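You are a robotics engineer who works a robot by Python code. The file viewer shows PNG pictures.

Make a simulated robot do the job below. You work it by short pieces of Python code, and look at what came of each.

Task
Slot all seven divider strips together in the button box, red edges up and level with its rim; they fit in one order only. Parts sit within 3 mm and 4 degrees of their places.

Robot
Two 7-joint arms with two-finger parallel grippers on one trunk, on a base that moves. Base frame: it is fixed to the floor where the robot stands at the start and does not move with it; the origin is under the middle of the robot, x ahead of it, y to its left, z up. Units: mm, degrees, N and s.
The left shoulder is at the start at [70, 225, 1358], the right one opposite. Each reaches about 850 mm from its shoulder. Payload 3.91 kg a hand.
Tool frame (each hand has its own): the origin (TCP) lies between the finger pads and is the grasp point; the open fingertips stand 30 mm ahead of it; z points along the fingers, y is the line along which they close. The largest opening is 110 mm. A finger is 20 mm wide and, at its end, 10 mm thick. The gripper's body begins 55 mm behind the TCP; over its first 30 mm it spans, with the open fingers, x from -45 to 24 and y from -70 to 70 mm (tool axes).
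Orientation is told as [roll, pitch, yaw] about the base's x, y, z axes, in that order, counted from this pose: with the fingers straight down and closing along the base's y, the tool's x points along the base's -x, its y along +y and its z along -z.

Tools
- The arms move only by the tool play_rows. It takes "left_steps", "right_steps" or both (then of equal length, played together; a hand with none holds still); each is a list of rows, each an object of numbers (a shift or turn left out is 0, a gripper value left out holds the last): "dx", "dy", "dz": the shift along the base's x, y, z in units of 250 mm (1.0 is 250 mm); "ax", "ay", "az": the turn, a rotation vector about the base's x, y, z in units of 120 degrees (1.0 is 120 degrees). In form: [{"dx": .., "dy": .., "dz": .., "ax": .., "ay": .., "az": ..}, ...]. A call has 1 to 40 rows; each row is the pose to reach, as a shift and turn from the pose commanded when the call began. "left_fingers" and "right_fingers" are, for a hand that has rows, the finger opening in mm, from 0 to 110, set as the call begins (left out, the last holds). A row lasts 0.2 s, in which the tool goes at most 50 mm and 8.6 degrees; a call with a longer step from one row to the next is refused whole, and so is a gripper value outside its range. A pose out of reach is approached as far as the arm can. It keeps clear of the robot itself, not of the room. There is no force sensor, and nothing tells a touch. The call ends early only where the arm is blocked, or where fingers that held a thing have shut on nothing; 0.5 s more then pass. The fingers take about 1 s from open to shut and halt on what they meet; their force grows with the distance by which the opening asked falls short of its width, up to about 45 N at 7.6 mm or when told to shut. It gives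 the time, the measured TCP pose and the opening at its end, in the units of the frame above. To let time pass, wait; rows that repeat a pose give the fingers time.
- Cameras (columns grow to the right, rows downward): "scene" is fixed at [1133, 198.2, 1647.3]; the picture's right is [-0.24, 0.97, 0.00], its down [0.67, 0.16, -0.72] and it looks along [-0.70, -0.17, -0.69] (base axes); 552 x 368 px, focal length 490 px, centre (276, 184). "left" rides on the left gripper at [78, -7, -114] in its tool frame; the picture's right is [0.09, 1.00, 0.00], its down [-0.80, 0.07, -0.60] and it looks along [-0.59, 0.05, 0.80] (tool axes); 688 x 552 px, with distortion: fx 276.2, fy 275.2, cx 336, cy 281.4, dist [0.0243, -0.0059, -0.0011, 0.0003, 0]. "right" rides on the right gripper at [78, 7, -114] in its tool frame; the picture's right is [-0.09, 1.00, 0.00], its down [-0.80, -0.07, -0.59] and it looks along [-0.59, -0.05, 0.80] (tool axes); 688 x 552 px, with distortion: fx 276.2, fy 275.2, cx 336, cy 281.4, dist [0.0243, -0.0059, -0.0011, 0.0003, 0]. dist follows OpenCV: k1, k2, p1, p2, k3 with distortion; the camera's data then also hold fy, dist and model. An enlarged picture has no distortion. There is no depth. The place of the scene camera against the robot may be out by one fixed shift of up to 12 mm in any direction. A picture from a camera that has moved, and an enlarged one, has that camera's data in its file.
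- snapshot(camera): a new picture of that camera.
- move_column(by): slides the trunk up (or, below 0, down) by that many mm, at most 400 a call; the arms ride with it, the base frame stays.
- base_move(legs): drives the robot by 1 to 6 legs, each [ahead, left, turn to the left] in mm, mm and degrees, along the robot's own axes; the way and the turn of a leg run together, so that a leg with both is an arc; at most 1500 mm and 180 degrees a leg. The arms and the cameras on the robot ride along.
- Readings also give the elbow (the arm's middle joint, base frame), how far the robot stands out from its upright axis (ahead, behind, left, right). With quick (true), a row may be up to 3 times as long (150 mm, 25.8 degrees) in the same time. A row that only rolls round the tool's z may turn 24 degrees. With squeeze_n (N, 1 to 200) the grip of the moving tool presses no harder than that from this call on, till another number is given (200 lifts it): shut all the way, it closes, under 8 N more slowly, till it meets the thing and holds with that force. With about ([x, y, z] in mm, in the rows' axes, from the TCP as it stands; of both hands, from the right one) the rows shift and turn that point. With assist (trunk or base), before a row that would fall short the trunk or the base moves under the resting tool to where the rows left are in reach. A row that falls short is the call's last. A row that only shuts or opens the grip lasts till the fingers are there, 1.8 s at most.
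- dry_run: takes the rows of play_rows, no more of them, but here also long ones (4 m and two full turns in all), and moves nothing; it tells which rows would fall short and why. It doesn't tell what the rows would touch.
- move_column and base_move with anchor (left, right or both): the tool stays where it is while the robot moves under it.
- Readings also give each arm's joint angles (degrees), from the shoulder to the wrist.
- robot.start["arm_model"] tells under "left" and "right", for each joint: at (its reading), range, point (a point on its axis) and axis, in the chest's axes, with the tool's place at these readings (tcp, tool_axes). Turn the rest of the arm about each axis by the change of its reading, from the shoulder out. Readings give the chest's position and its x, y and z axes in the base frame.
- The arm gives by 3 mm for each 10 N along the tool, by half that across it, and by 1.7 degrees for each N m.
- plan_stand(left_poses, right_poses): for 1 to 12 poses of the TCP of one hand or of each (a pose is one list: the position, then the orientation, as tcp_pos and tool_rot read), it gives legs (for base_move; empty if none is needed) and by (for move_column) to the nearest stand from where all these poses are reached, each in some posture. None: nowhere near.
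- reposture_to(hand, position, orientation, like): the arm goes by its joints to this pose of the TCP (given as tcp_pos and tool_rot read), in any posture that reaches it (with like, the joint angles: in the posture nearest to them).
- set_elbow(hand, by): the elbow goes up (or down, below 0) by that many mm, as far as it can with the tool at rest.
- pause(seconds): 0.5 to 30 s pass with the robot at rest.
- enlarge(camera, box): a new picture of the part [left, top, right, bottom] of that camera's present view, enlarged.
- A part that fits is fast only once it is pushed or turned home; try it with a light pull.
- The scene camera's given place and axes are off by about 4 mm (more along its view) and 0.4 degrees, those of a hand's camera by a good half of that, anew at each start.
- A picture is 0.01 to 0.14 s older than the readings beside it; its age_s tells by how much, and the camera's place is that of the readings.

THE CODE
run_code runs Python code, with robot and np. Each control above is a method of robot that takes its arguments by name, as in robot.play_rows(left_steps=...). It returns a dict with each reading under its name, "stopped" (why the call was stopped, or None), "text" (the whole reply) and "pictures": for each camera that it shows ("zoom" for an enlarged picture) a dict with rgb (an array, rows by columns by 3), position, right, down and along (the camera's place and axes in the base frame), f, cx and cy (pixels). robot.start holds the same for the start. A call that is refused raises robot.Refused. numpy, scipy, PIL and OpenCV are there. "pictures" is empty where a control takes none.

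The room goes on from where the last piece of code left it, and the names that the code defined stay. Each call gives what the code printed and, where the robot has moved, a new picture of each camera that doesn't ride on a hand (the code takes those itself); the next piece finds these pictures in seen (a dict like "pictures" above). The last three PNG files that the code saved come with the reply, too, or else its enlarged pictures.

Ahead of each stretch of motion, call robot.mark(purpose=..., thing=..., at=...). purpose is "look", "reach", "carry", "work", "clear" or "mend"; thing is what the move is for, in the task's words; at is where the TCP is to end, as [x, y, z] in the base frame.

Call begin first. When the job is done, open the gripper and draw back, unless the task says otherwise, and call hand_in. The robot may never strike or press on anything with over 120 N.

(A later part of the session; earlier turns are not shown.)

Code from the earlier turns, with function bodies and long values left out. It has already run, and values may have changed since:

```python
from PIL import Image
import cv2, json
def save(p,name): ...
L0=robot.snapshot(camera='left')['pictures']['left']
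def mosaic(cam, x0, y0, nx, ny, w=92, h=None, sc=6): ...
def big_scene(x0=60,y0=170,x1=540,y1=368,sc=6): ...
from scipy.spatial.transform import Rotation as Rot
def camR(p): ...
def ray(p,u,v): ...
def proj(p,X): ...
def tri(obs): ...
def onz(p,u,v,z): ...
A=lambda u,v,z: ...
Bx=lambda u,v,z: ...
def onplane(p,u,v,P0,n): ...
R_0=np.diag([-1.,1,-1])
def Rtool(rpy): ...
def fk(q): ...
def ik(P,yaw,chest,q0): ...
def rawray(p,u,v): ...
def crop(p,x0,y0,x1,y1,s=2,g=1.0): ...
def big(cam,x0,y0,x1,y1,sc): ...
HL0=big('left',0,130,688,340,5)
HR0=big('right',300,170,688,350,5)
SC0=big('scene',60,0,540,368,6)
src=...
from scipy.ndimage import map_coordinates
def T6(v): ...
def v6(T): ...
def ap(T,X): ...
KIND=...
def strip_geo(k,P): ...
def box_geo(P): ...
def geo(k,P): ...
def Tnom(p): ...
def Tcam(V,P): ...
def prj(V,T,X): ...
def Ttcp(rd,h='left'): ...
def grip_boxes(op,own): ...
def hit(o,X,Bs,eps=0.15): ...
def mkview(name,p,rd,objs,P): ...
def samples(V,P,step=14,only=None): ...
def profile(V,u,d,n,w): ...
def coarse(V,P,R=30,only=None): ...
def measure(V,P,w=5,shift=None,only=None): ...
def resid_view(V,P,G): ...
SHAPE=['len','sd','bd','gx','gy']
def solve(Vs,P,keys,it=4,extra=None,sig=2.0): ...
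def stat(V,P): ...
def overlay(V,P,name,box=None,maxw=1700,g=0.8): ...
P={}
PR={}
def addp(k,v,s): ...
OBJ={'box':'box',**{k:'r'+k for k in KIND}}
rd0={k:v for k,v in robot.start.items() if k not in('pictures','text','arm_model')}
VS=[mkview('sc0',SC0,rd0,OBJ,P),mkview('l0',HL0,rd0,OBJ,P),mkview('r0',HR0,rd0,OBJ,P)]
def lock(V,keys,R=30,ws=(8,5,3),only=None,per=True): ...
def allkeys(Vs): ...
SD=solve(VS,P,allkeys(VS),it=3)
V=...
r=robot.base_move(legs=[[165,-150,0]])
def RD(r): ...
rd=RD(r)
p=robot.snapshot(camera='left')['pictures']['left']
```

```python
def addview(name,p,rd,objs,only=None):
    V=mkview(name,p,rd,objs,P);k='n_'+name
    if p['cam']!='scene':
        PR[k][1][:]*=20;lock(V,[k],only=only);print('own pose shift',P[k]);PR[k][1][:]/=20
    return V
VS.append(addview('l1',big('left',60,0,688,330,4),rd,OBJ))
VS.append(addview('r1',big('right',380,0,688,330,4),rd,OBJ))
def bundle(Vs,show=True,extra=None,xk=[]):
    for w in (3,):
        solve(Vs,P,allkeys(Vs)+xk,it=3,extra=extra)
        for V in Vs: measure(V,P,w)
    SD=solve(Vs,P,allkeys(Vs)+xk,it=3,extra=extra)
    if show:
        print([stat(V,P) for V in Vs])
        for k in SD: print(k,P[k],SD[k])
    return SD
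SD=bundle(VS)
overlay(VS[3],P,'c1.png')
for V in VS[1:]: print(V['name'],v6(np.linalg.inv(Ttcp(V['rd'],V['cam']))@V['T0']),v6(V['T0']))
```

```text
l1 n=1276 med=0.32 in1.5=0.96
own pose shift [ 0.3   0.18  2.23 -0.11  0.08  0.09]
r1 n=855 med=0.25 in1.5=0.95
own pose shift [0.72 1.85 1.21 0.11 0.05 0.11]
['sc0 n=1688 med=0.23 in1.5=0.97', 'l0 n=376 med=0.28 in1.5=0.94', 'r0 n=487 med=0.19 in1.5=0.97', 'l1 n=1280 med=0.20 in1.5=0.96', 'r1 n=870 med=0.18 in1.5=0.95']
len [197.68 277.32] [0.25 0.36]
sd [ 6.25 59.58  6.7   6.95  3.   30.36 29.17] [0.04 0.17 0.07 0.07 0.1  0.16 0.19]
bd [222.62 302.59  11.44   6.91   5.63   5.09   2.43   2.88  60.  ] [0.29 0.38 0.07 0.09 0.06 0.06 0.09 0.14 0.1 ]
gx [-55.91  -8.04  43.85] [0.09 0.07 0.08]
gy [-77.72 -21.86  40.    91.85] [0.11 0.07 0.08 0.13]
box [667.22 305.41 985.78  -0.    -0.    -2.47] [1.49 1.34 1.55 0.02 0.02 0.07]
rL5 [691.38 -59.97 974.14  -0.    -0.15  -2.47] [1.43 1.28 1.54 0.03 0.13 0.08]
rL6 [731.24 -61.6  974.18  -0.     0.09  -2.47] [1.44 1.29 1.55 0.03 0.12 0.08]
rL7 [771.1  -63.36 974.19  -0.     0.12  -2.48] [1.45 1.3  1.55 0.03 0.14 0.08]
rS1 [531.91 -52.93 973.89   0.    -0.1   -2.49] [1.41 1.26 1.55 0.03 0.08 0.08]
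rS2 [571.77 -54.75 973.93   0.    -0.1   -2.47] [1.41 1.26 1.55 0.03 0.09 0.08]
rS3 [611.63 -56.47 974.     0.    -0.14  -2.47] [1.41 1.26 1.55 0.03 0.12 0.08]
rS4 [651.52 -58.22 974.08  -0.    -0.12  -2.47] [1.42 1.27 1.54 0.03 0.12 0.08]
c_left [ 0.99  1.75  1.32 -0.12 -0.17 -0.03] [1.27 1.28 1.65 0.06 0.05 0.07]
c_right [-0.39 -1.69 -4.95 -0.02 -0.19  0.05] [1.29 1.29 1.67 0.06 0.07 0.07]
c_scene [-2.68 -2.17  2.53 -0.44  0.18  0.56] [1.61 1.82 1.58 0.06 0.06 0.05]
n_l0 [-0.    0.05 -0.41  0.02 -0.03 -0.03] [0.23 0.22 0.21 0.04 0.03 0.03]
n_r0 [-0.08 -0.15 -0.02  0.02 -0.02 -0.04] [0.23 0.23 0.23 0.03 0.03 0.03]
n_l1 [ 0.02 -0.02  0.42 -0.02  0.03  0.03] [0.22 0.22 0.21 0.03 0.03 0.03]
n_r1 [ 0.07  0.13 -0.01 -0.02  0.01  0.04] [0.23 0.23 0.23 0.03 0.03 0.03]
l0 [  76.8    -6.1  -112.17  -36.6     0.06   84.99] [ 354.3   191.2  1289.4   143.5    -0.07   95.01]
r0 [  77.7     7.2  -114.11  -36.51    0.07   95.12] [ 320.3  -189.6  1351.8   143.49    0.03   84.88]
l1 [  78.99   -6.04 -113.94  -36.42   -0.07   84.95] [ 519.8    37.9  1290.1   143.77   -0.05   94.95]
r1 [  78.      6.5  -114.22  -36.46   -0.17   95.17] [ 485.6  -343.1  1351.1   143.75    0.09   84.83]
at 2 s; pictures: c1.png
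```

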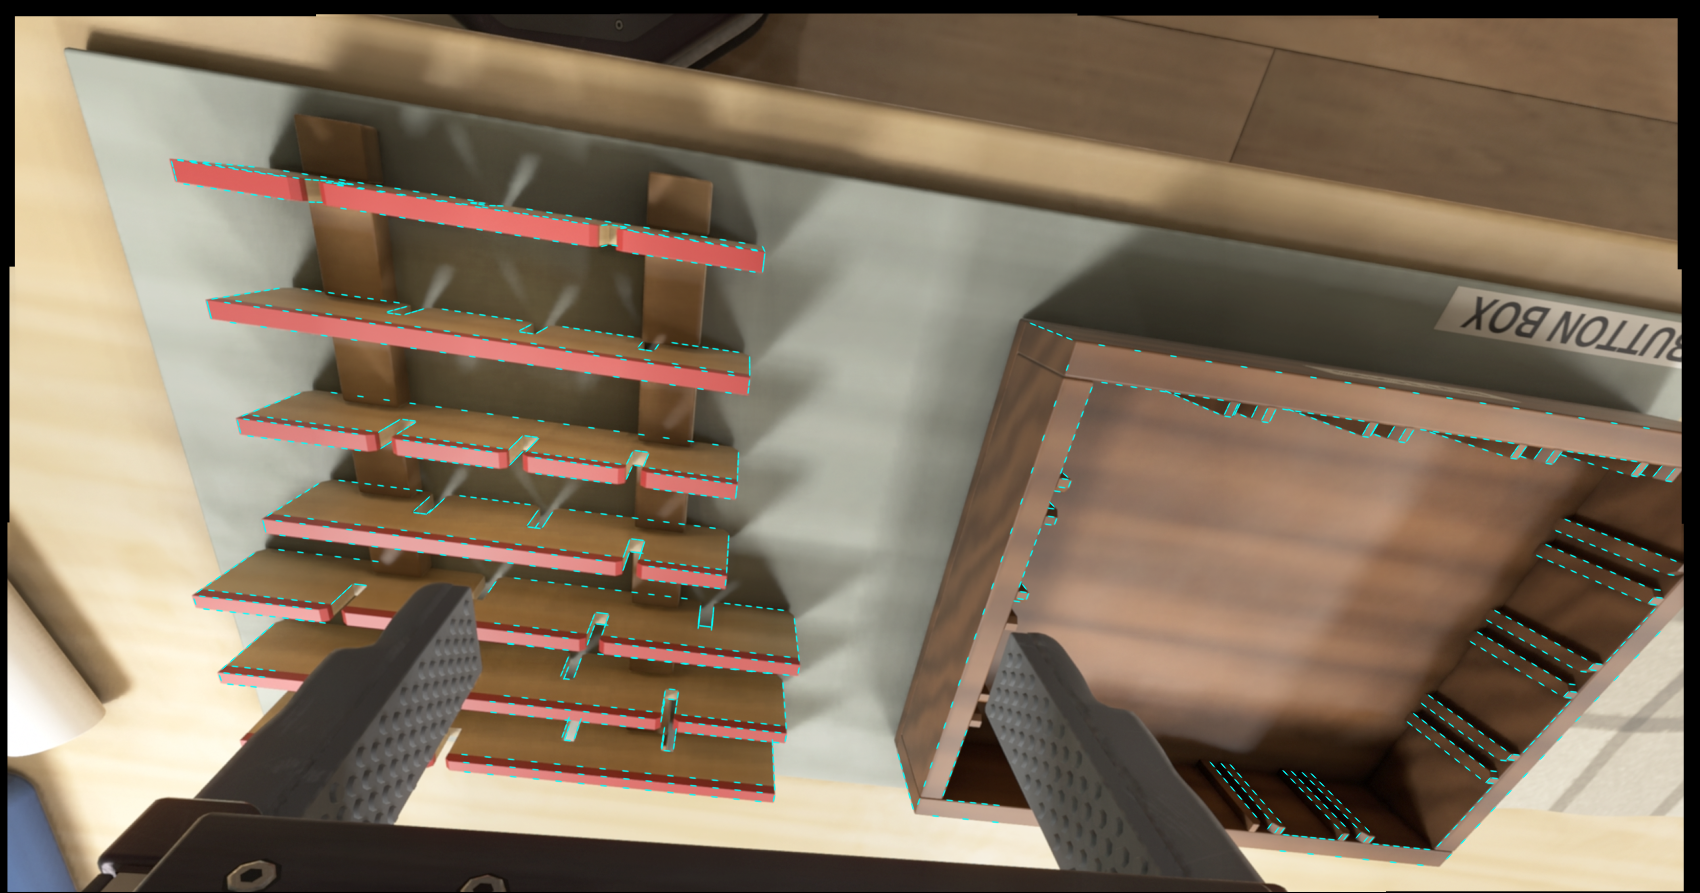

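```python
MOUNT={'left':T6([78,-7,-114,-36.5,0,85]),'right':T6([78,7,-114,-36.5,0,95])}
def avgT(A,B):
    D=np.linalg.inv(A)@B;return A@T6(v6(D)/2)
_mk=mkview
def mkview(name,p,rd,objs,P):
    V=_mk(name,p,rd,objs,P);fixview(V);return V
def fixview(V):
    if V['cam']!='scene':
        V['T0']=avgT(Tnom(V),Ttcp(V['rd'],V['cam'])@MOUNT[V['cam']]);PR['n_'+V['name']]=(np.zeros(6),np.r_[[.5]*3,[.07]*3])
for V in VS[1:]:
    T=Tcam(V,P);fixview(V);P['n_'+V['name']]=v6(np.linalg.inv(V['T0']@T6(P['c_'+V['cam']]))@T)
for k in('gx','gy'): PR[k][1][:]=.05
SD=bundle(VS)
def tcp_est(V): return Tcam(V,P)@np.linalg.inv(T6(P['c_left']))@np.linalg.inv(MOUNT['left'])
def pose4(T): return np.r_[T[:3,3],Rot.from_matrix(T[:3,:3]@R_0.T).as_euler('xyz',degrees=True)]
cur=pose4(tcp_est(VS[3]));print(cur)
def row(dp,rv): return dict(dx=dp[0]/250,dy=dp[1]/250,dz=dp[2]/250,ax=rv[0]/120,ay=rv[1]/120,az=rv[2]/120)
def dry(seq):
    rows=[];prev=np.r_[cur[:3],cur[5]]
    for s in seq:
        s=np.array(s,float);n=int(np.ceil(max(1,abs(s[3]-prev[3])/95)))
        for i in range(1,n+1):
            q=prev+(s-prev)*i/n;rows.append(row(q[:3]-cur[:3],[0,0,(q[3]-cur[5]+180)%360-180]))
        prev=s
    print(robot.dry_run(left_steps=rows)['text'])
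dry([[611,-70,966,-92],[611,-70,1060,-92],[680,283,1060,-2],[680,283,978,-2],[680,283,1040,-2],[731,-66,1040,-92],[731,-66,966,-92],[731,-66,1060,-92],[659,310,1060,-272],[659,310,978,-272]])
dry([[771,-68,966,-92],[771,-68,1060,-92],[611,312,1060,-272],[611,312,978,-272],[611,312,1040,-272],[571,-68,1030,-272],[571,-68,966,-272],[571,-68,1060,-272],[683,345,1060,-182],[683,345,978,-182]])
dry([[532,-39,966,-92],[532,-39,1060,-92],[685,397,1060,-182],[685,397,978,-182],[685,397,1040,-182],[691,-55,1040,-92],[711,308,1060,-92],[711,308,978,-92]])
```

```text
['sc0 n=1696 med=0.24 in1.5=0.97', 'l0 n=386 med=0.21 in1.5=0.94', 'r0 n=495 med=0.19 in1.5=0.97', 'l1 n=1289 med=0.23 in1.5=0.97', 'r1 n=858 med=0.17 in1.5=0.95']
len [198.14 277.97] [0.16 0.21]
sd [ 6.26 59.77  6.72  6.97  3.   30.44 29.25] [0.03 0.16 0.07 0.07 0.1  0.16 0.18]
bd [223.22 303.41  11.51   6.92   5.65   5.13   2.43   2.85  60.  ] [0.17 0.21 0.06 0.09 0.06 0.06 0.1  0.14 0.1 ]
gx [-56.01  -8.02  43.99] [0.04 0.04 0.04]
gy [-77.97 -21.98  40.02  92.01] [0.04 0.04 0.04 0.04]
box [666.06 306.91 985.26   0.     0.    -2.24] [1.55 1.31 1.54 0.02 0.02 0.1 ]
rL5 [691.65 -59.22 973.6   -0.    -0.19  -2.25] [1.43 1.31 1.54 0.03 0.13 0.1 ]
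rL6 [731.61 -60.81 973.65  -0.     0.07  -2.25] [1.43 1.33 1.54 0.03 0.12 0.1 ]
rL7 [771.56 -62.43 973.64  -0.     0.11  -2.25] [1.43 1.35 1.54 0.03 0.14 0.1 ]
rS1 [531.86 -52.89 973.43   0.    -0.08  -2.26] [1.42 1.27 1.54 0.03 0.08 0.1 ]
rS2 [571.8  -54.51 973.47   0.    -0.1   -2.25] [1.42 1.27 1.54 0.03 0.09 0.1 ]
rS3 [611.74 -56.05 973.52   0.    -0.16  -2.25] [1.42 1.28 1.54 0.03 0.12 0.1 ]
rS4 [651.71 -57.64 973.57  -0.    -0.14  -2.25] [1.42 1.29 1.54 0.03 0.12 0.11]
c_left [ 1.46  1.18  0.94 -0.07 -0.   -0.22] [1.28 1.31 1.67 0.07 0.08 0.09]
c_right [-1.44 -0.98 -4.6  -0.01 -0.09 -0.07] [1.3  1.32 1.69 0.07 0.08 0.09]
c_scene [ 0.26 -2.51  1.05 -0.46  0.01  0.41] [1.79 1.81 1.37 0.06 0.08 0.07]
n_l0 [-0.06  0.16 -0.24  0.01 -0.01 -0.03] [0.4  0.42 0.38 0.06 0.05 0.05]
n_r0 [-0.1  -0.33 -0.38  0.02  0.02 -0.03] [0.42 0.42 0.41 0.06 0.05 0.05]
n_l1 [ 0.15 -0.09  0.26 -0.02  0.01  0.01] [0.4  0.41 0.38 0.06 0.05 0.05]
n_r1 [ 0.01  0.27  0.25 -0.02 -0.03  0.03] [0.42 0.42 0.41 0.06 0.05 0.05]
[ 597.93   44.64 1175.58    0.08    0.22   -0.07]
left hand would fall short: row 9, 10, 11 (row 9: joint 5, 7 at its end (1 is at the shoulder); short by 100.0 mm and 142.0 degrees; another posture of the arm reaches the last pose; with assist the robot looks for a place from which the rows are in reach)
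left hand would fall short: row 3, 4, 5, 6, 7, 8, 9, 10, 11 (row 3: joint 5, 7 at its end (1 is at the shoulder); short by 105.0 mm and 138.0 degrees; another posture of the arm reaches the last pose; with assist the robot looks for a place from which the rows are in reach)
left hand would fall short: row 3, 4, 5, 6 (row 3: joint 5, 7 at its end (1 is at the shoulder); short by 225.0 mm and 133.0 degrees; another posture of the arm reaches the last pose; with assist the robot looks for a place from which the rows are in reach)
at 2 s; pictures: scene
```

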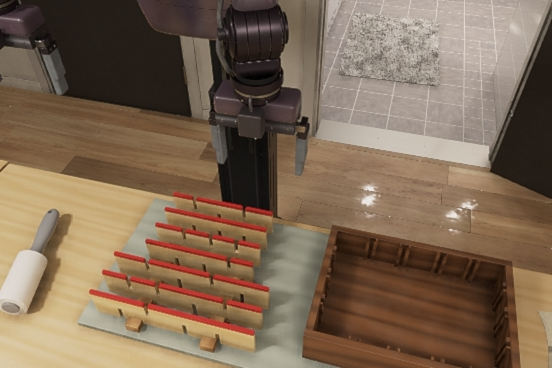

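```python
def dry(seq):
    rows=[];prev=np.r_[cur[:3],cur[5]]
    for s in seq:
        s=np.array(s,float);n=int(np.ceil(max(1,abs(s[3]-prev[3])/46)))
        for i in range(1,n+1):
            q=prev+(s-prev)*i/n;rows.append(row(q[:3]-cur[:3],[0,0,q[3]-cur[5]]))
        prev=s
    try: print(len(rows),robot.dry_run(left_steps=rows)['text'])
    except robot.Refused as e: print('refused',e)
dry([[611,-70,966,-92],[611,-70,1060,-92],[680,283,1060,-2],[680,283,978,-2],[680,283,1040,-2],[731,-66,1040,-92],[731,-66,966,-92],[731,-66,1060,-92],[659,310,1060,-272],[659,310,978,-272]])
dry([[771,-68,966,-92],[771,-68,1060,-92],[611,312,1060,-272],[611,312,978,-272],[611,312,1040,-272],[571,-68,1030,-272],[571,-68,966,-272],[571,-68,1060,-272],[683,345,1060,-182],[683,345,978,-182]])
dry([[532,-39,966,-92],[532,-39,1060,-92],[685,397,1060,-182],[685,397,978,-182],[685,397,1040,-182],[691,-55,1040,-92],[711,308,1060,-92],[711,308,978,-92]])
```

```text
16 every row is in reach
15 every row is in reach
11 every row is in reach
at 2 s; pictures: scene
```

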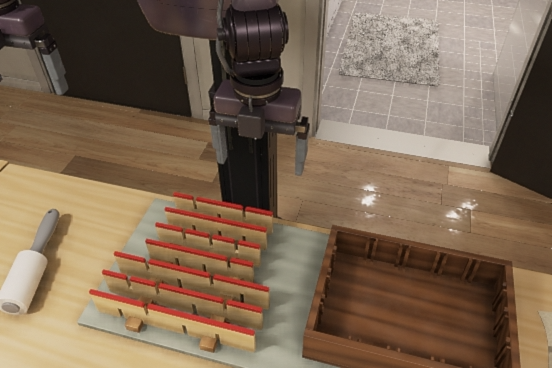

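```python
CMD=cur.copy()
def Rr(v): return Rot.from_euler('xyz',v[3:6],degrees=True)
def plan(wps,rad=40,vmax=42,wmax=8.0,ramp=2.5):
    W=[CMD.copy()]+[np.array(w,float) for w in wps];pts=[W[0]];rad=np.ones(len(W))*rad if np.isscalar(rad) else np.r_[0,rad]
    for i in range(1,len(W)-1):
        a,b,c=W[i-1:i+2];la=np.linalg.norm((a-b)[:3]);lc=np.linalg.norm((c-b)[:3])
        p0=b+(a-b)*min(rad[i]/la,.9 if i==1 else .5);p2=b+(c-b)*min(rad[i]/lc,.9 if i==len(W)-2 else .5)
        pts+=[(1-t)**2*p0+2*t*(1-t)*b+t*t*p2 for t in np.linspace(0,1,16)]
    pts=np.array(pts+[W[-1]]);d=np.diff(pts,axis=0)
    s=np.r_[0,np.cumsum(np.maximum(np.linalg.norm(d[:,:3],axis=1)/vmax,np.linalg.norm(d[:,3:],axis=1)/wmax)+1e-9)]
    n=1
    while True:
        k=np.arange(n)+.5;v=np.minimum(1,np.minimum(k+.3,n-k+.1)/ramp)
        if v.sum()>=s[-1]: break
        n+=1
    ss=np.cumsum(v)/v.sum()*s[-1]
    return np.array([np.interp(ss,s,pts[:,j]) for j in range(6)]).T
def torows(Q):
    rows=[];prev=np.zeros(3)
    for q in Q:
        rv=(Rr(q)*Rr(CMD).inv()).as_rotvec(degrees=True);a=np.linalg.norm(rv)
        if a>90:
            alt=rv*(a-360)/a
            if np.linalg.norm(alt-prev)<np.linalg.norm(rv-prev): rv=alt
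        prev=rv;rows.append({k:float(v) for k,v in row(q[:3]-CMD[:3],rv).items()})
    return rows
def play(Q,**kw):
    global CMD,rd
    r=robot.play_rows(left_steps=torows(Q),**kw);rd=RD(r)
    if r['stopped']: print('STOPPED',r['text']);raise RuntimeError('stopped')
    CMD=np.array(Q[-1]).copy()
    print('rows',len(Q),'t',r['t'],'cmd',CMD,'read',r['left_tcp_pos'],r['left_tool_rot'],'open',r['left_opening'],'q',r['left_joint angles'],'chest',r['chest position'])
    return r
def go(wps,rad=40,vmax=42,**kw): return play(plan(wps,rad,vmax),**kw)
def mark(p,t,at): robot.mark(purpose=p,thing=t,at=[round(float(a),1) for a in at[:3]])
GY={'S3':-14,'S2':-14,'S4':-14,'S1':14,'L5':4,'L6':-4,'L7':-4};GZ=-8
def pick_pose(k,h=0,yaw=-90):
    v=P['r'+k];return np.r_[ap(T6(np.r_[v[:3],0,0,v[5]]),np.array([0,GY[k],GZ+h])),0,0,v[5]+yaw]
hv=pick_pose('S3',52);up=pick_pose('S3',100)
mark('reach','first divider strip (short, three slots from the top)',pick_pose('S3'))
r=go([up,hv],left_fingers=26)
p=big('left',40,0,688,320,4);save(p,'c1.png')
VS.append(addview('l2',p,rd,OBJ));VS[-1]['cmd']=CMD.copy()
SD=bundle(VS);overlay(VS[-1],P,'c1.png');print(pose4(tcp_est(VS[-1])))
```

```text
rows 15 t 6.4 cmd [ 611.19  -70.04 1017.52    0.      0.    -92.25] read [608.4, -68.2, 1018.4] [0.0, 0.0, -92.2] open 26.0 q [107.9, 19.7, -126.9, 104.0, -56.5, 9.2, 79.5] chest [170.8, -152.3, 1359.3]
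l2 n=1005 med=0.40 in1.5=0.93
own pose shift [-1.32  0.45  0.51  0.05  0.12  0.06]
['sc0 n=1701 med=0.27 in1.5=0.97', 'l0 n=375 med=0.23 in1.5=0.94', 'r0 n=491 med=0.18 in1.5=0.96', 'l1 n=1279 med=0.26 in1.5=0.97', 'r1 n=852 med=0.17 in1.5=0.95', 'l2 n=1004 med=0.28 in1.5=0.95']
len [198.24 278.1 ] [0.15 0.2 ]
sd [ 6.21 59.71  6.84  6.93  3.   30.43 29.22] [0.02 0.13 0.05 0.04 0.1  0.11 0.1 ]
bd [223.35 303.55  11.52   6.92   5.65   5.14   2.44   2.82  60.  ] [0.16 0.2  0.06 0.09 0.06 0.06 0.1  0.14 0.1 ]
gx [-56.01  -8.02  43.99] [0.04 0.04 0.04]
gy [-77.96 -21.99  40.02  92.  ] [0.04 0.04 0.04 0.04]
box [666.96 306.83 984.92   0.     0.01  -2.24] [0.73 0.56 1.5  0.02 0.02 0.1 ]
rL5 [692.55 -59.48 973.21   0.    -0.11  -2.25] [0.47 0.56 1.49 0.03 0.09 0.1 ]
rL6 [732.53 -61.05 973.25  -0.     0.05  -2.25] [0.47 0.6  1.49 0.02 0.11 0.1 ]
rL7 [772.51 -62.62 973.27  -0.     0.04  -2.25] [0.48 0.65 1.49 0.03 0.13 0.1 ]
rS1 [532.65 -53.14 973.14   0.    -0.01  -2.28] [0.45 0.45 1.49 0.03 0.07 0.1 ]
rS2 [572.59 -54.76 973.17   0.    -0.03  -2.25] [0.45 0.47 1.49 0.03 0.07 0.1 ]
rS3 [612.61 -56.3  973.15   0.    -0.07  -2.27] [0.45 0.49 1.49 0.03 0.08 0.1 ]
rS4 [652.57 -57.88 973.18  -0.    -0.08  -2.25] [0.46 0.52 1.49 0.03 0.08 0.1 ]
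c_left [ 1.16  1.73  1.61 -0.05  0.03 -0.2 ] [0.44 0.95 1.25 0.05 0.07 0.09]
c_right [-1.67 -0.39 -4.08  0.01 -0.1  -0.06] [0.64 1.05 1.32 0.07 0.08 0.09]
c_scene [-0.27 -1.15  0.28 -0.42  0.02  0.4 ] [1.33 1.36 1.14 0.05 0.08 0.07]
n_l0 [-0.03  0.21 -0.33  0.01 -0.03 -0.04] [0.4  0.4  0.36 0.06 0.05 0.04]
n_r0 [-0.07 -0.35 -0.36  0.02  0.03 -0.03] [0.42 0.42 0.41 0.06 0.05 0.05]
n_l1 [ 0.18 -0.04  0.23 -0.03 -0.02 -0.  ] [0.4  0.38 0.33 0.05 0.05 0.04]
n_r1 [-0.03  0.32  0.25 -0.02 -0.04  0.03] [0.42 0.42 0.41 0.06 0.05 0.05]
n_l2 [-0.08 -0.07  0.14  0.02  0.05  0.03] [0.48 0.43 0.38 0.05 0.05 0.05]
[ 608.92  -68.52 1018.54    0.06    0.01  -92.18]
at 6 s; pictures: scene, c1.png
```

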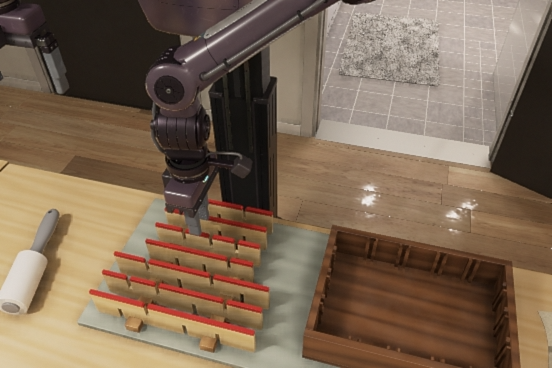

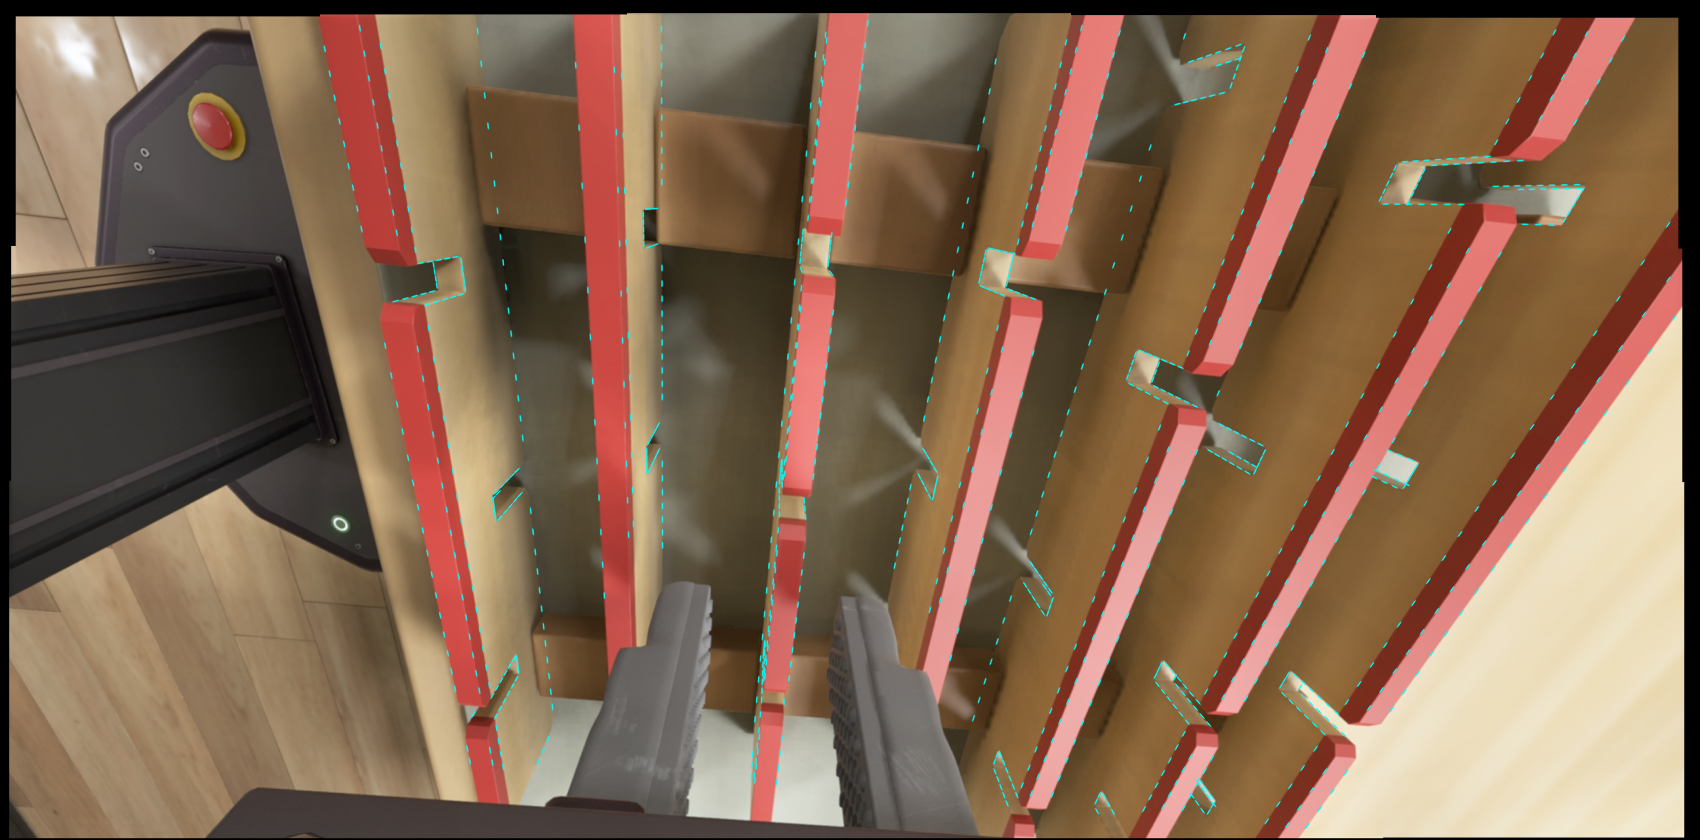

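```python
def toolpt(V,u,v,z=None,x=None):
    T=MOUNT['left']@T6(P['c_left']);d=T[:3,:3]@[(u-V['cx'])/V['f'],(v-V['cy'])/V['f'],1];o=T[:3,3]
    return o+d*((z-o[2])/d[2] if x is None else (x-o[0])/d[0])
def rect_tool(V,x=8,yr=30,z0=-40,z1=45,s=14):
    T=MOUNT['left']@T6(P['c_left']);Y,Z=np.meshgrid(np.arange(-yr*s,yr*s+1)/s,np.arange(z0*s,z1*s)/s)
    u,_=prj(V,T,np.c_[np.full(Y.size,x),Y.ravel(),Z.ravel()]);u=u.reshape(*Y.shape,2).astype(np.float32)
    im=cv2.remap(V['rgb'],u[...,0],u[...,1],cv2.INTER_CUBIC);im=(255*(im/255.)**.7).astype(np.uint8)
    for y in(-13,0,13): im[::4,int((y+yr)*s)]=(0,255,255)
    for z in(0,30): im[int((z-z0)*s),::4]=(0,255,255)
    return im
Image.fromarray(rect_tool(VS[-1])).save('c1.png')
s=2592/1700
print(toolpt(VS[-1],711*s,586*s,30),toolpt(VS[-1],842*s,597*s,30))
```

```text
[  8.6 -13.8  30. ] [ 8.62 14.45 30.  ]
at 6 s; pictures: c1.png
```

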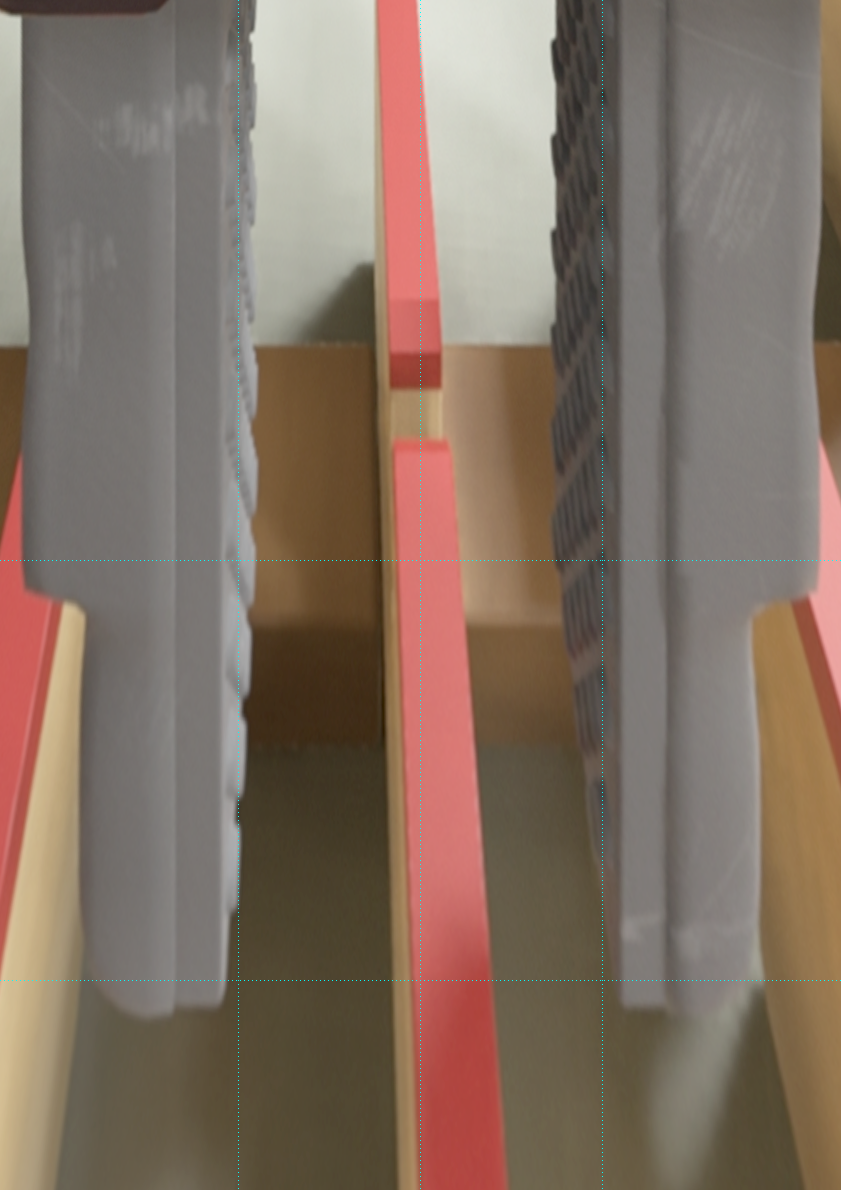

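```python
CMD[:3]=pose4(tcp_est(VS[-1]))[:3];VS[-1]['cmd']=CMD.copy()
go([pick_pose('S3')],vmax=20)
play([CMD],left_fingers=0,squeeze_n=25)
def heldview(name,k,pose,objs,sig=[2,2,2,1,1,1],box=(60,0,620,320)):
    addp('h_'+name,pose,sig);o=dict(objs);o[k]='h_'+name
    V=addview(name,big('left',*box,4),rd,o,only=[q for q in o if q!=k]);V['cmd']=CMD.copy()
    lock(V,['h_'+name],only=[k]);measure(V,P,3)
    return V
V=heldview('l3','S3',P['rS3'],OBJ);VS.append(V)
SD=bundle(VS,show=False)
for k in('box','rS3','h_l3','c_left','n_l3'):print(k,P[k],SD[k])
print('tcp',pose4(tcp_est(V)),'cmd',CMD)
def inhand(V,pk): return np.linalg.inv(tcp_est(V))@T6(P[pk])
def Tup(V): return T6(pose4(tcp_est(V)))
print('in hand',v6(np.linalg.inv(Tup(V))@T6(P['h_l3'])))
overlay(V,P,'c1.png')
```

```text
rows 5 t 7.7 cmd [612.05 -70.29 965.15   0.     0.   -92.27] read [612.6, -72.3, 964.7] [-0.1, 0.0, -92.2] open 26.0 q [100.5, 16.8, -129.1, 97.9, -53.0, 5.2, 77.2] chest [170.9, -152.4, 1359.3]
rows 1 t 9.7 cmd [612.05 -70.29 965.15   0.     0.   -92.27] read [612.3, -71.4, 964.9] [-0.2, -0.3, -92.2] open 5.3 q [100.5, 17.2, -129.0, 98.0, -52.9, 5.3, 76.9] chest [170.7, -152.3, 1359.3]
shift {'box': array([0., 0.]), 'S1': array([-9., 10.]), 'S2': array([-10.,  11.]), 'S4': array([-14.,  10.]), 'L5': array([-15.,   8.]), 'L6': array([-12.,   1.]), 'L7': array([-21.,  -8.])}
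l3 n=611 med=0.41 in1.5=0.94
own pose shift [ 1.05 -0.68 -0.6  -0.02  0.04  0.1 ]
shift {'S3': array([-1., 30.])}
l3 n=720 med=0.43 in1.5=0.90
box [666.53 306.89 985.16   0.     0.01  -2.25] [0.68 0.49 1.25 0.02 0.02 0.1 ]
rS3 [612.15 -56.3  973.38   0.    -0.04  -2.27] [0.38 0.42 1.25 0.03 0.08 0.1 ]
h_l3 [612.54 -56.48 972.89  -0.24   0.27  -2.17] [0.38 0.5  1.36 0.78 0.09 0.12]
c_left [ 1.26  1.56  1.07 -0.05  0.03 -0.17] [0.37 0.81 1.05 0.05 0.07 0.09]
n_l3 [ 0.51 -0.34 -0.28 -0.01  0.03  0.07] [0.35 0.33 0.3  0.05 0.04 0.04]
tcp [611.92 -71.33 965.01  -0.14  -0.3  -92.22] cmd [612.05 -70.29 965.15   0.     0.   -92.27]
in hand [-14.82   0.03   7.95   0.06   0.13  90.04]
at 10 s; pictures: scene, c1.png
```

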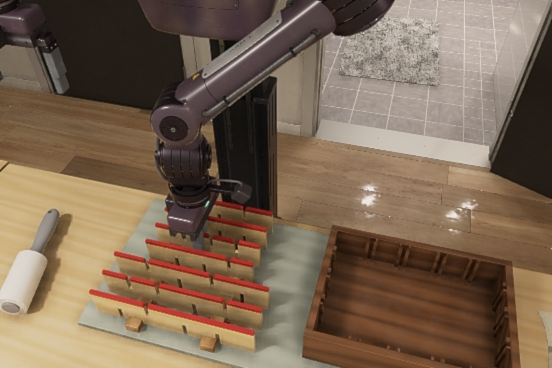

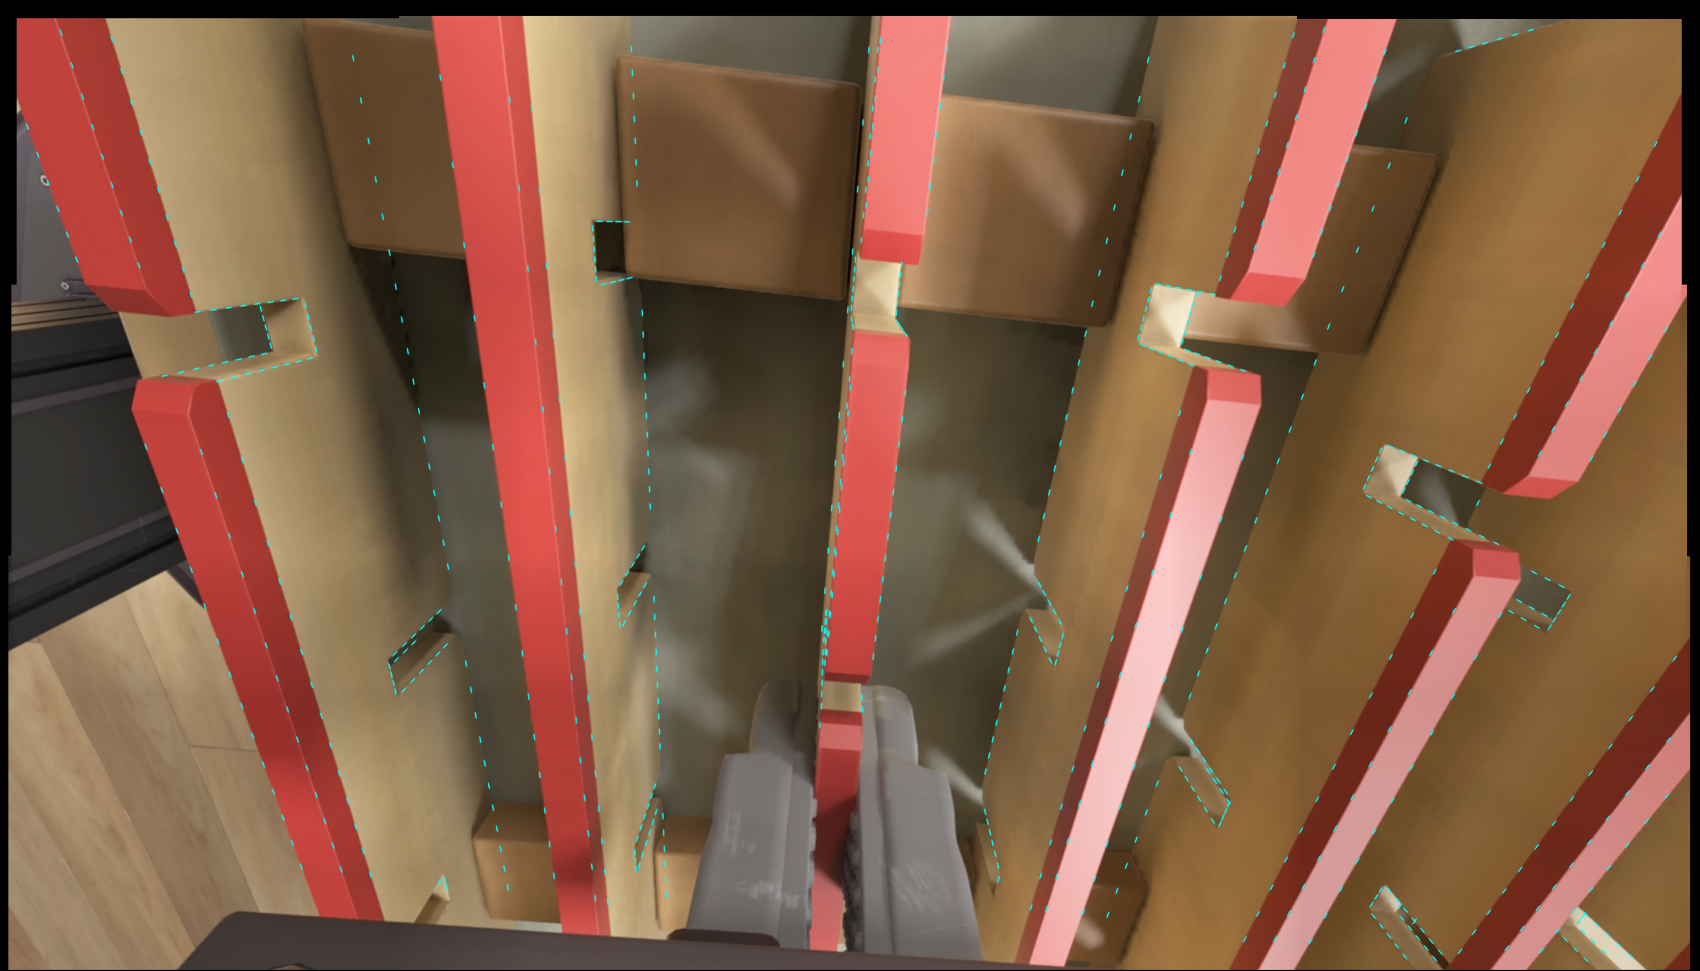

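```python
PLACE={'S3':(0,-22,90),'L6':(-8,0,-180),'S1':(0,92,-90),'L5':(44,0,0),'S4':(0,-78,90),'L7':(-56,0,-180),'S2':(0,40,90)}
def Tplace(k,h=0):
    x,y,a=PLACE[k];return T6(P['box'])@T6([x,y,h,0,0,a])
def place_pose(k,IH,h,yaw):
    v=v6(Tplace(k,h)@np.linalg.inv(IH));v[5]+=360*round((yaw-v[5])/360);return v
IH=T6([-14.8,0,8.2,0,0,90])
def carry(k,IH,yaw,name,h=7):
    hv=place_pose(k,IH,60+h,yaw);a=CMD.copy();a[2]=1076;b=hv.copy();b[2]=1076
    mark('carry',name,place_pose(k,IH,0,yaw))
    return go([a,b,hv],rad=[42,40])
r=carry('S3',IH,0,'first divider strip into the button box')
HP=big('left',0,0,688,320,4);SP=big('scene',290,130,540,368,6)
Image.fromarray(HP['rgb']).resize((1720,800)).save('c1.png');save(SP,'c2.png')
```

```text
rows 16 t 14.1 cmd [ 680.46  284.33 1043.96    0.      0.01   -2.25] read [679.6, 283.5, 1044.6] [-0.2, -0.3, -2.1] open 5.3 q [107.8, 58.1, -127.4, 78.9, -69.3, 13.3, 108.1] chest [169.2, -149.4, 1359.1]
at 14 s; pictures: scene, c1.png, c2.png
```

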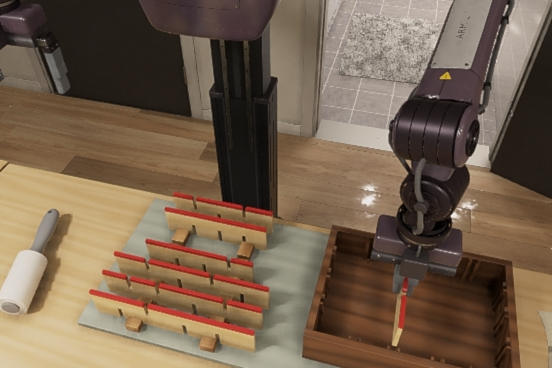

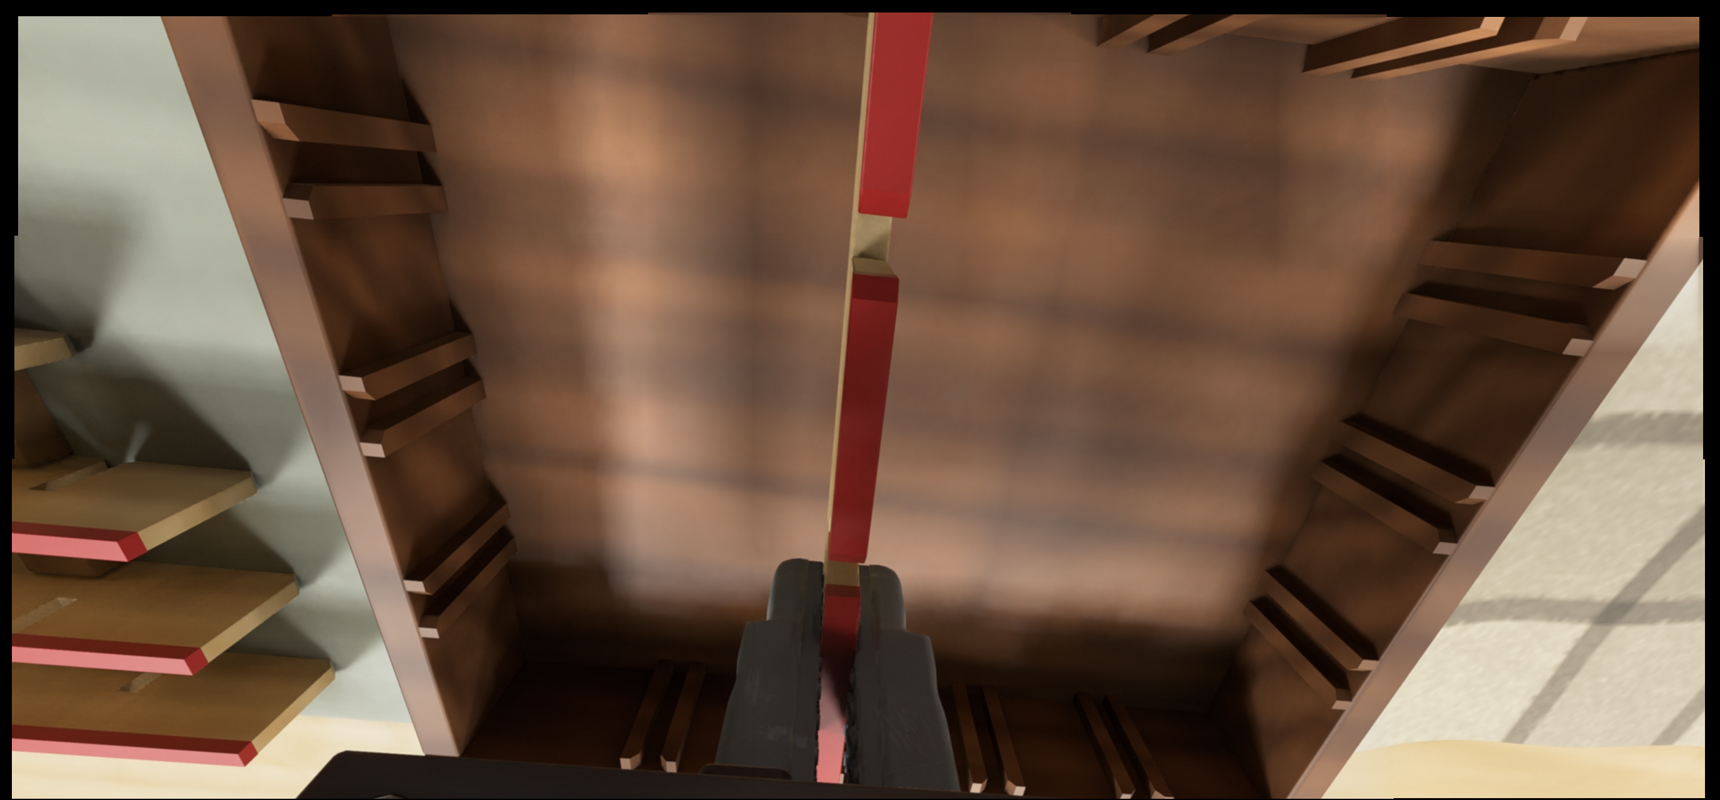

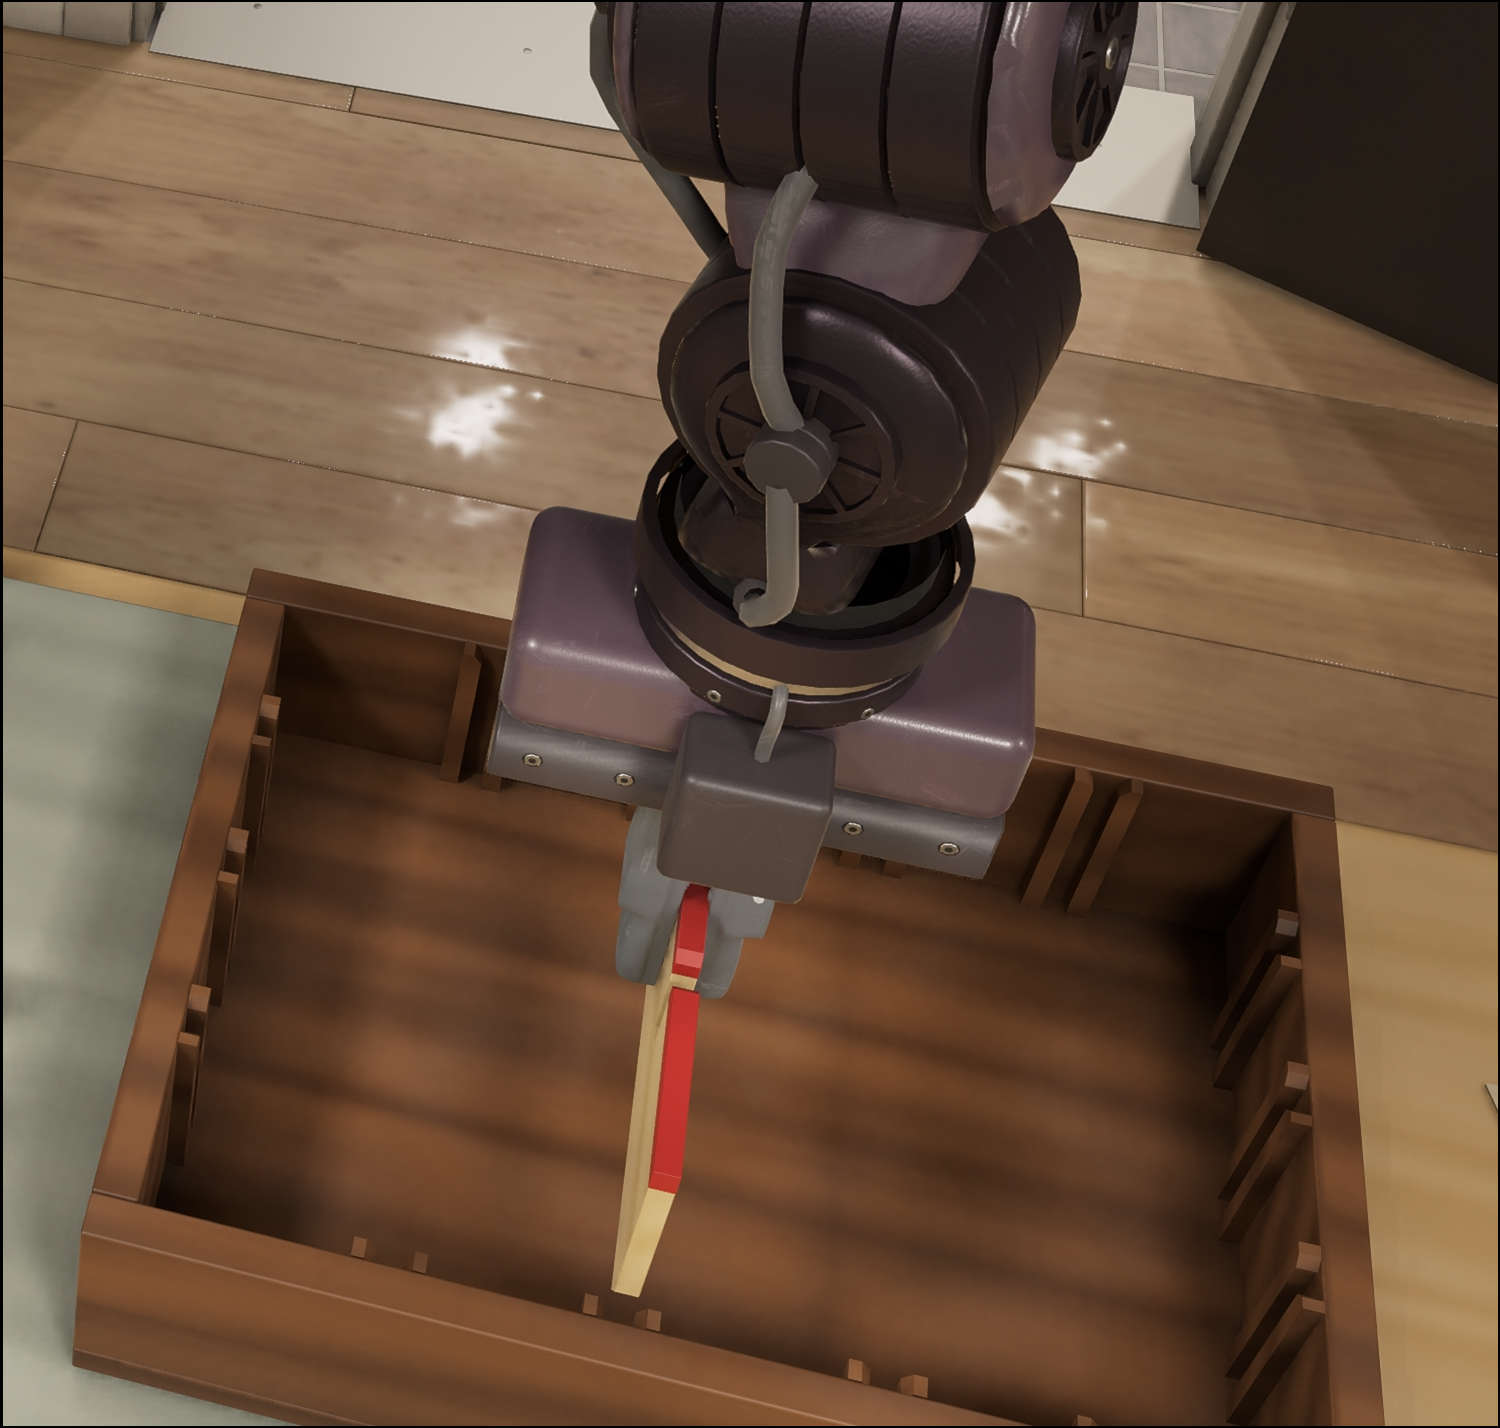

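```python
OBJ.pop('S3')
def hover_fit(name,k,IH,HP,SP):
    o=dict(OBJ);pk='h_'+name;o[k]=pk
    addp(pk,v6(T6(pose4(Ttcp(rd)))@IH),[2,2,2,1,1,1])
    V=addview(name,HP,rd,o,only=[q for q in o if q!=k and (q=='box' or o[q][0]!='r')]);V['cmd']=CMD.copy()
    addp(pk,v6(Tup(V)@IH),[2,2,2,1,1,1])
    W=mkview('s'+name,SP,rd,o,P)
    for w in(8,5,3):
        for X in(V,W): measure(X,P,w,only=[k])
        solve([V,W],P,[pk],it=6)
    for X in(V,W): measure(X,P,3)
    VS.extend([V,W]);SD=bundle(VS[:7]+VS[7:][-6:],show=False)
    print(stat(V,P),stat(W,P))
    for q in('box',pk,'c_left','n_'+name):print(q,P[q],SD[q])
    print('tcp',pose4(tcp_est(V)),'cmd',CMD)
    IH2=np.linalg.inv(Tup(V))@T6(P[pk]);print('in hand',v6(IH2))
    print('strip vs place (across, along, up, tilt, lean, yaw)',v6(np.linalg.inv(Tplace(k))@T6(P[pk])))
    overlay(V,P,'c1.png');overlay(W,P,'c2.png')
    return V,IH2
V,IH2=hover_fit('l4','S3',IH,HP,SP)
```

```text
shift {'box': array([-2., -1.])}
l4 n=602 med=0.30 in1.5=0.93
own pose shift [0.26 0.1  0.52 0.04 0.04 0.01]
l4 n=897 med=0.24 in1.5=0.94 sl4 n=479 med=0.40 in1.5=0.92
box [666.4  306.59 985.04   0.     0.01  -2.25] [0.5  0.42 1.07 0.02 0.02 0.08]
h_l4 [ 665.24  284.05 1051.8    -0.12    0.09   87.8 ] [0.5  0.42 1.13 0.34 0.08 0.09]
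c_left [ 1.19  1.45  1.37 -0.04  0.04 -0.17] [0.33 0.71 0.9  0.04 0.06 0.07]
n_l4 [ 0.16 -0.03  0.27  0.02  0.01  0.01] [0.33 0.32 0.28 0.04 0.04 0.03]
tcp [ 680.03  283.66 1043.3    -0.19   -0.3    -2.19] cmd [ 680.46  284.33 1043.96    0.      0.01   -2.25]
in hand [-14.74  -0.2    8.58   0.18  -0.1   89.99]
strip vs place (across, along, up, tilt, lean, yaw) [-0.57  0.29 66.76 -0.13  0.09  0.05]
at 14 s; pictures: c1.png, c2.png
```

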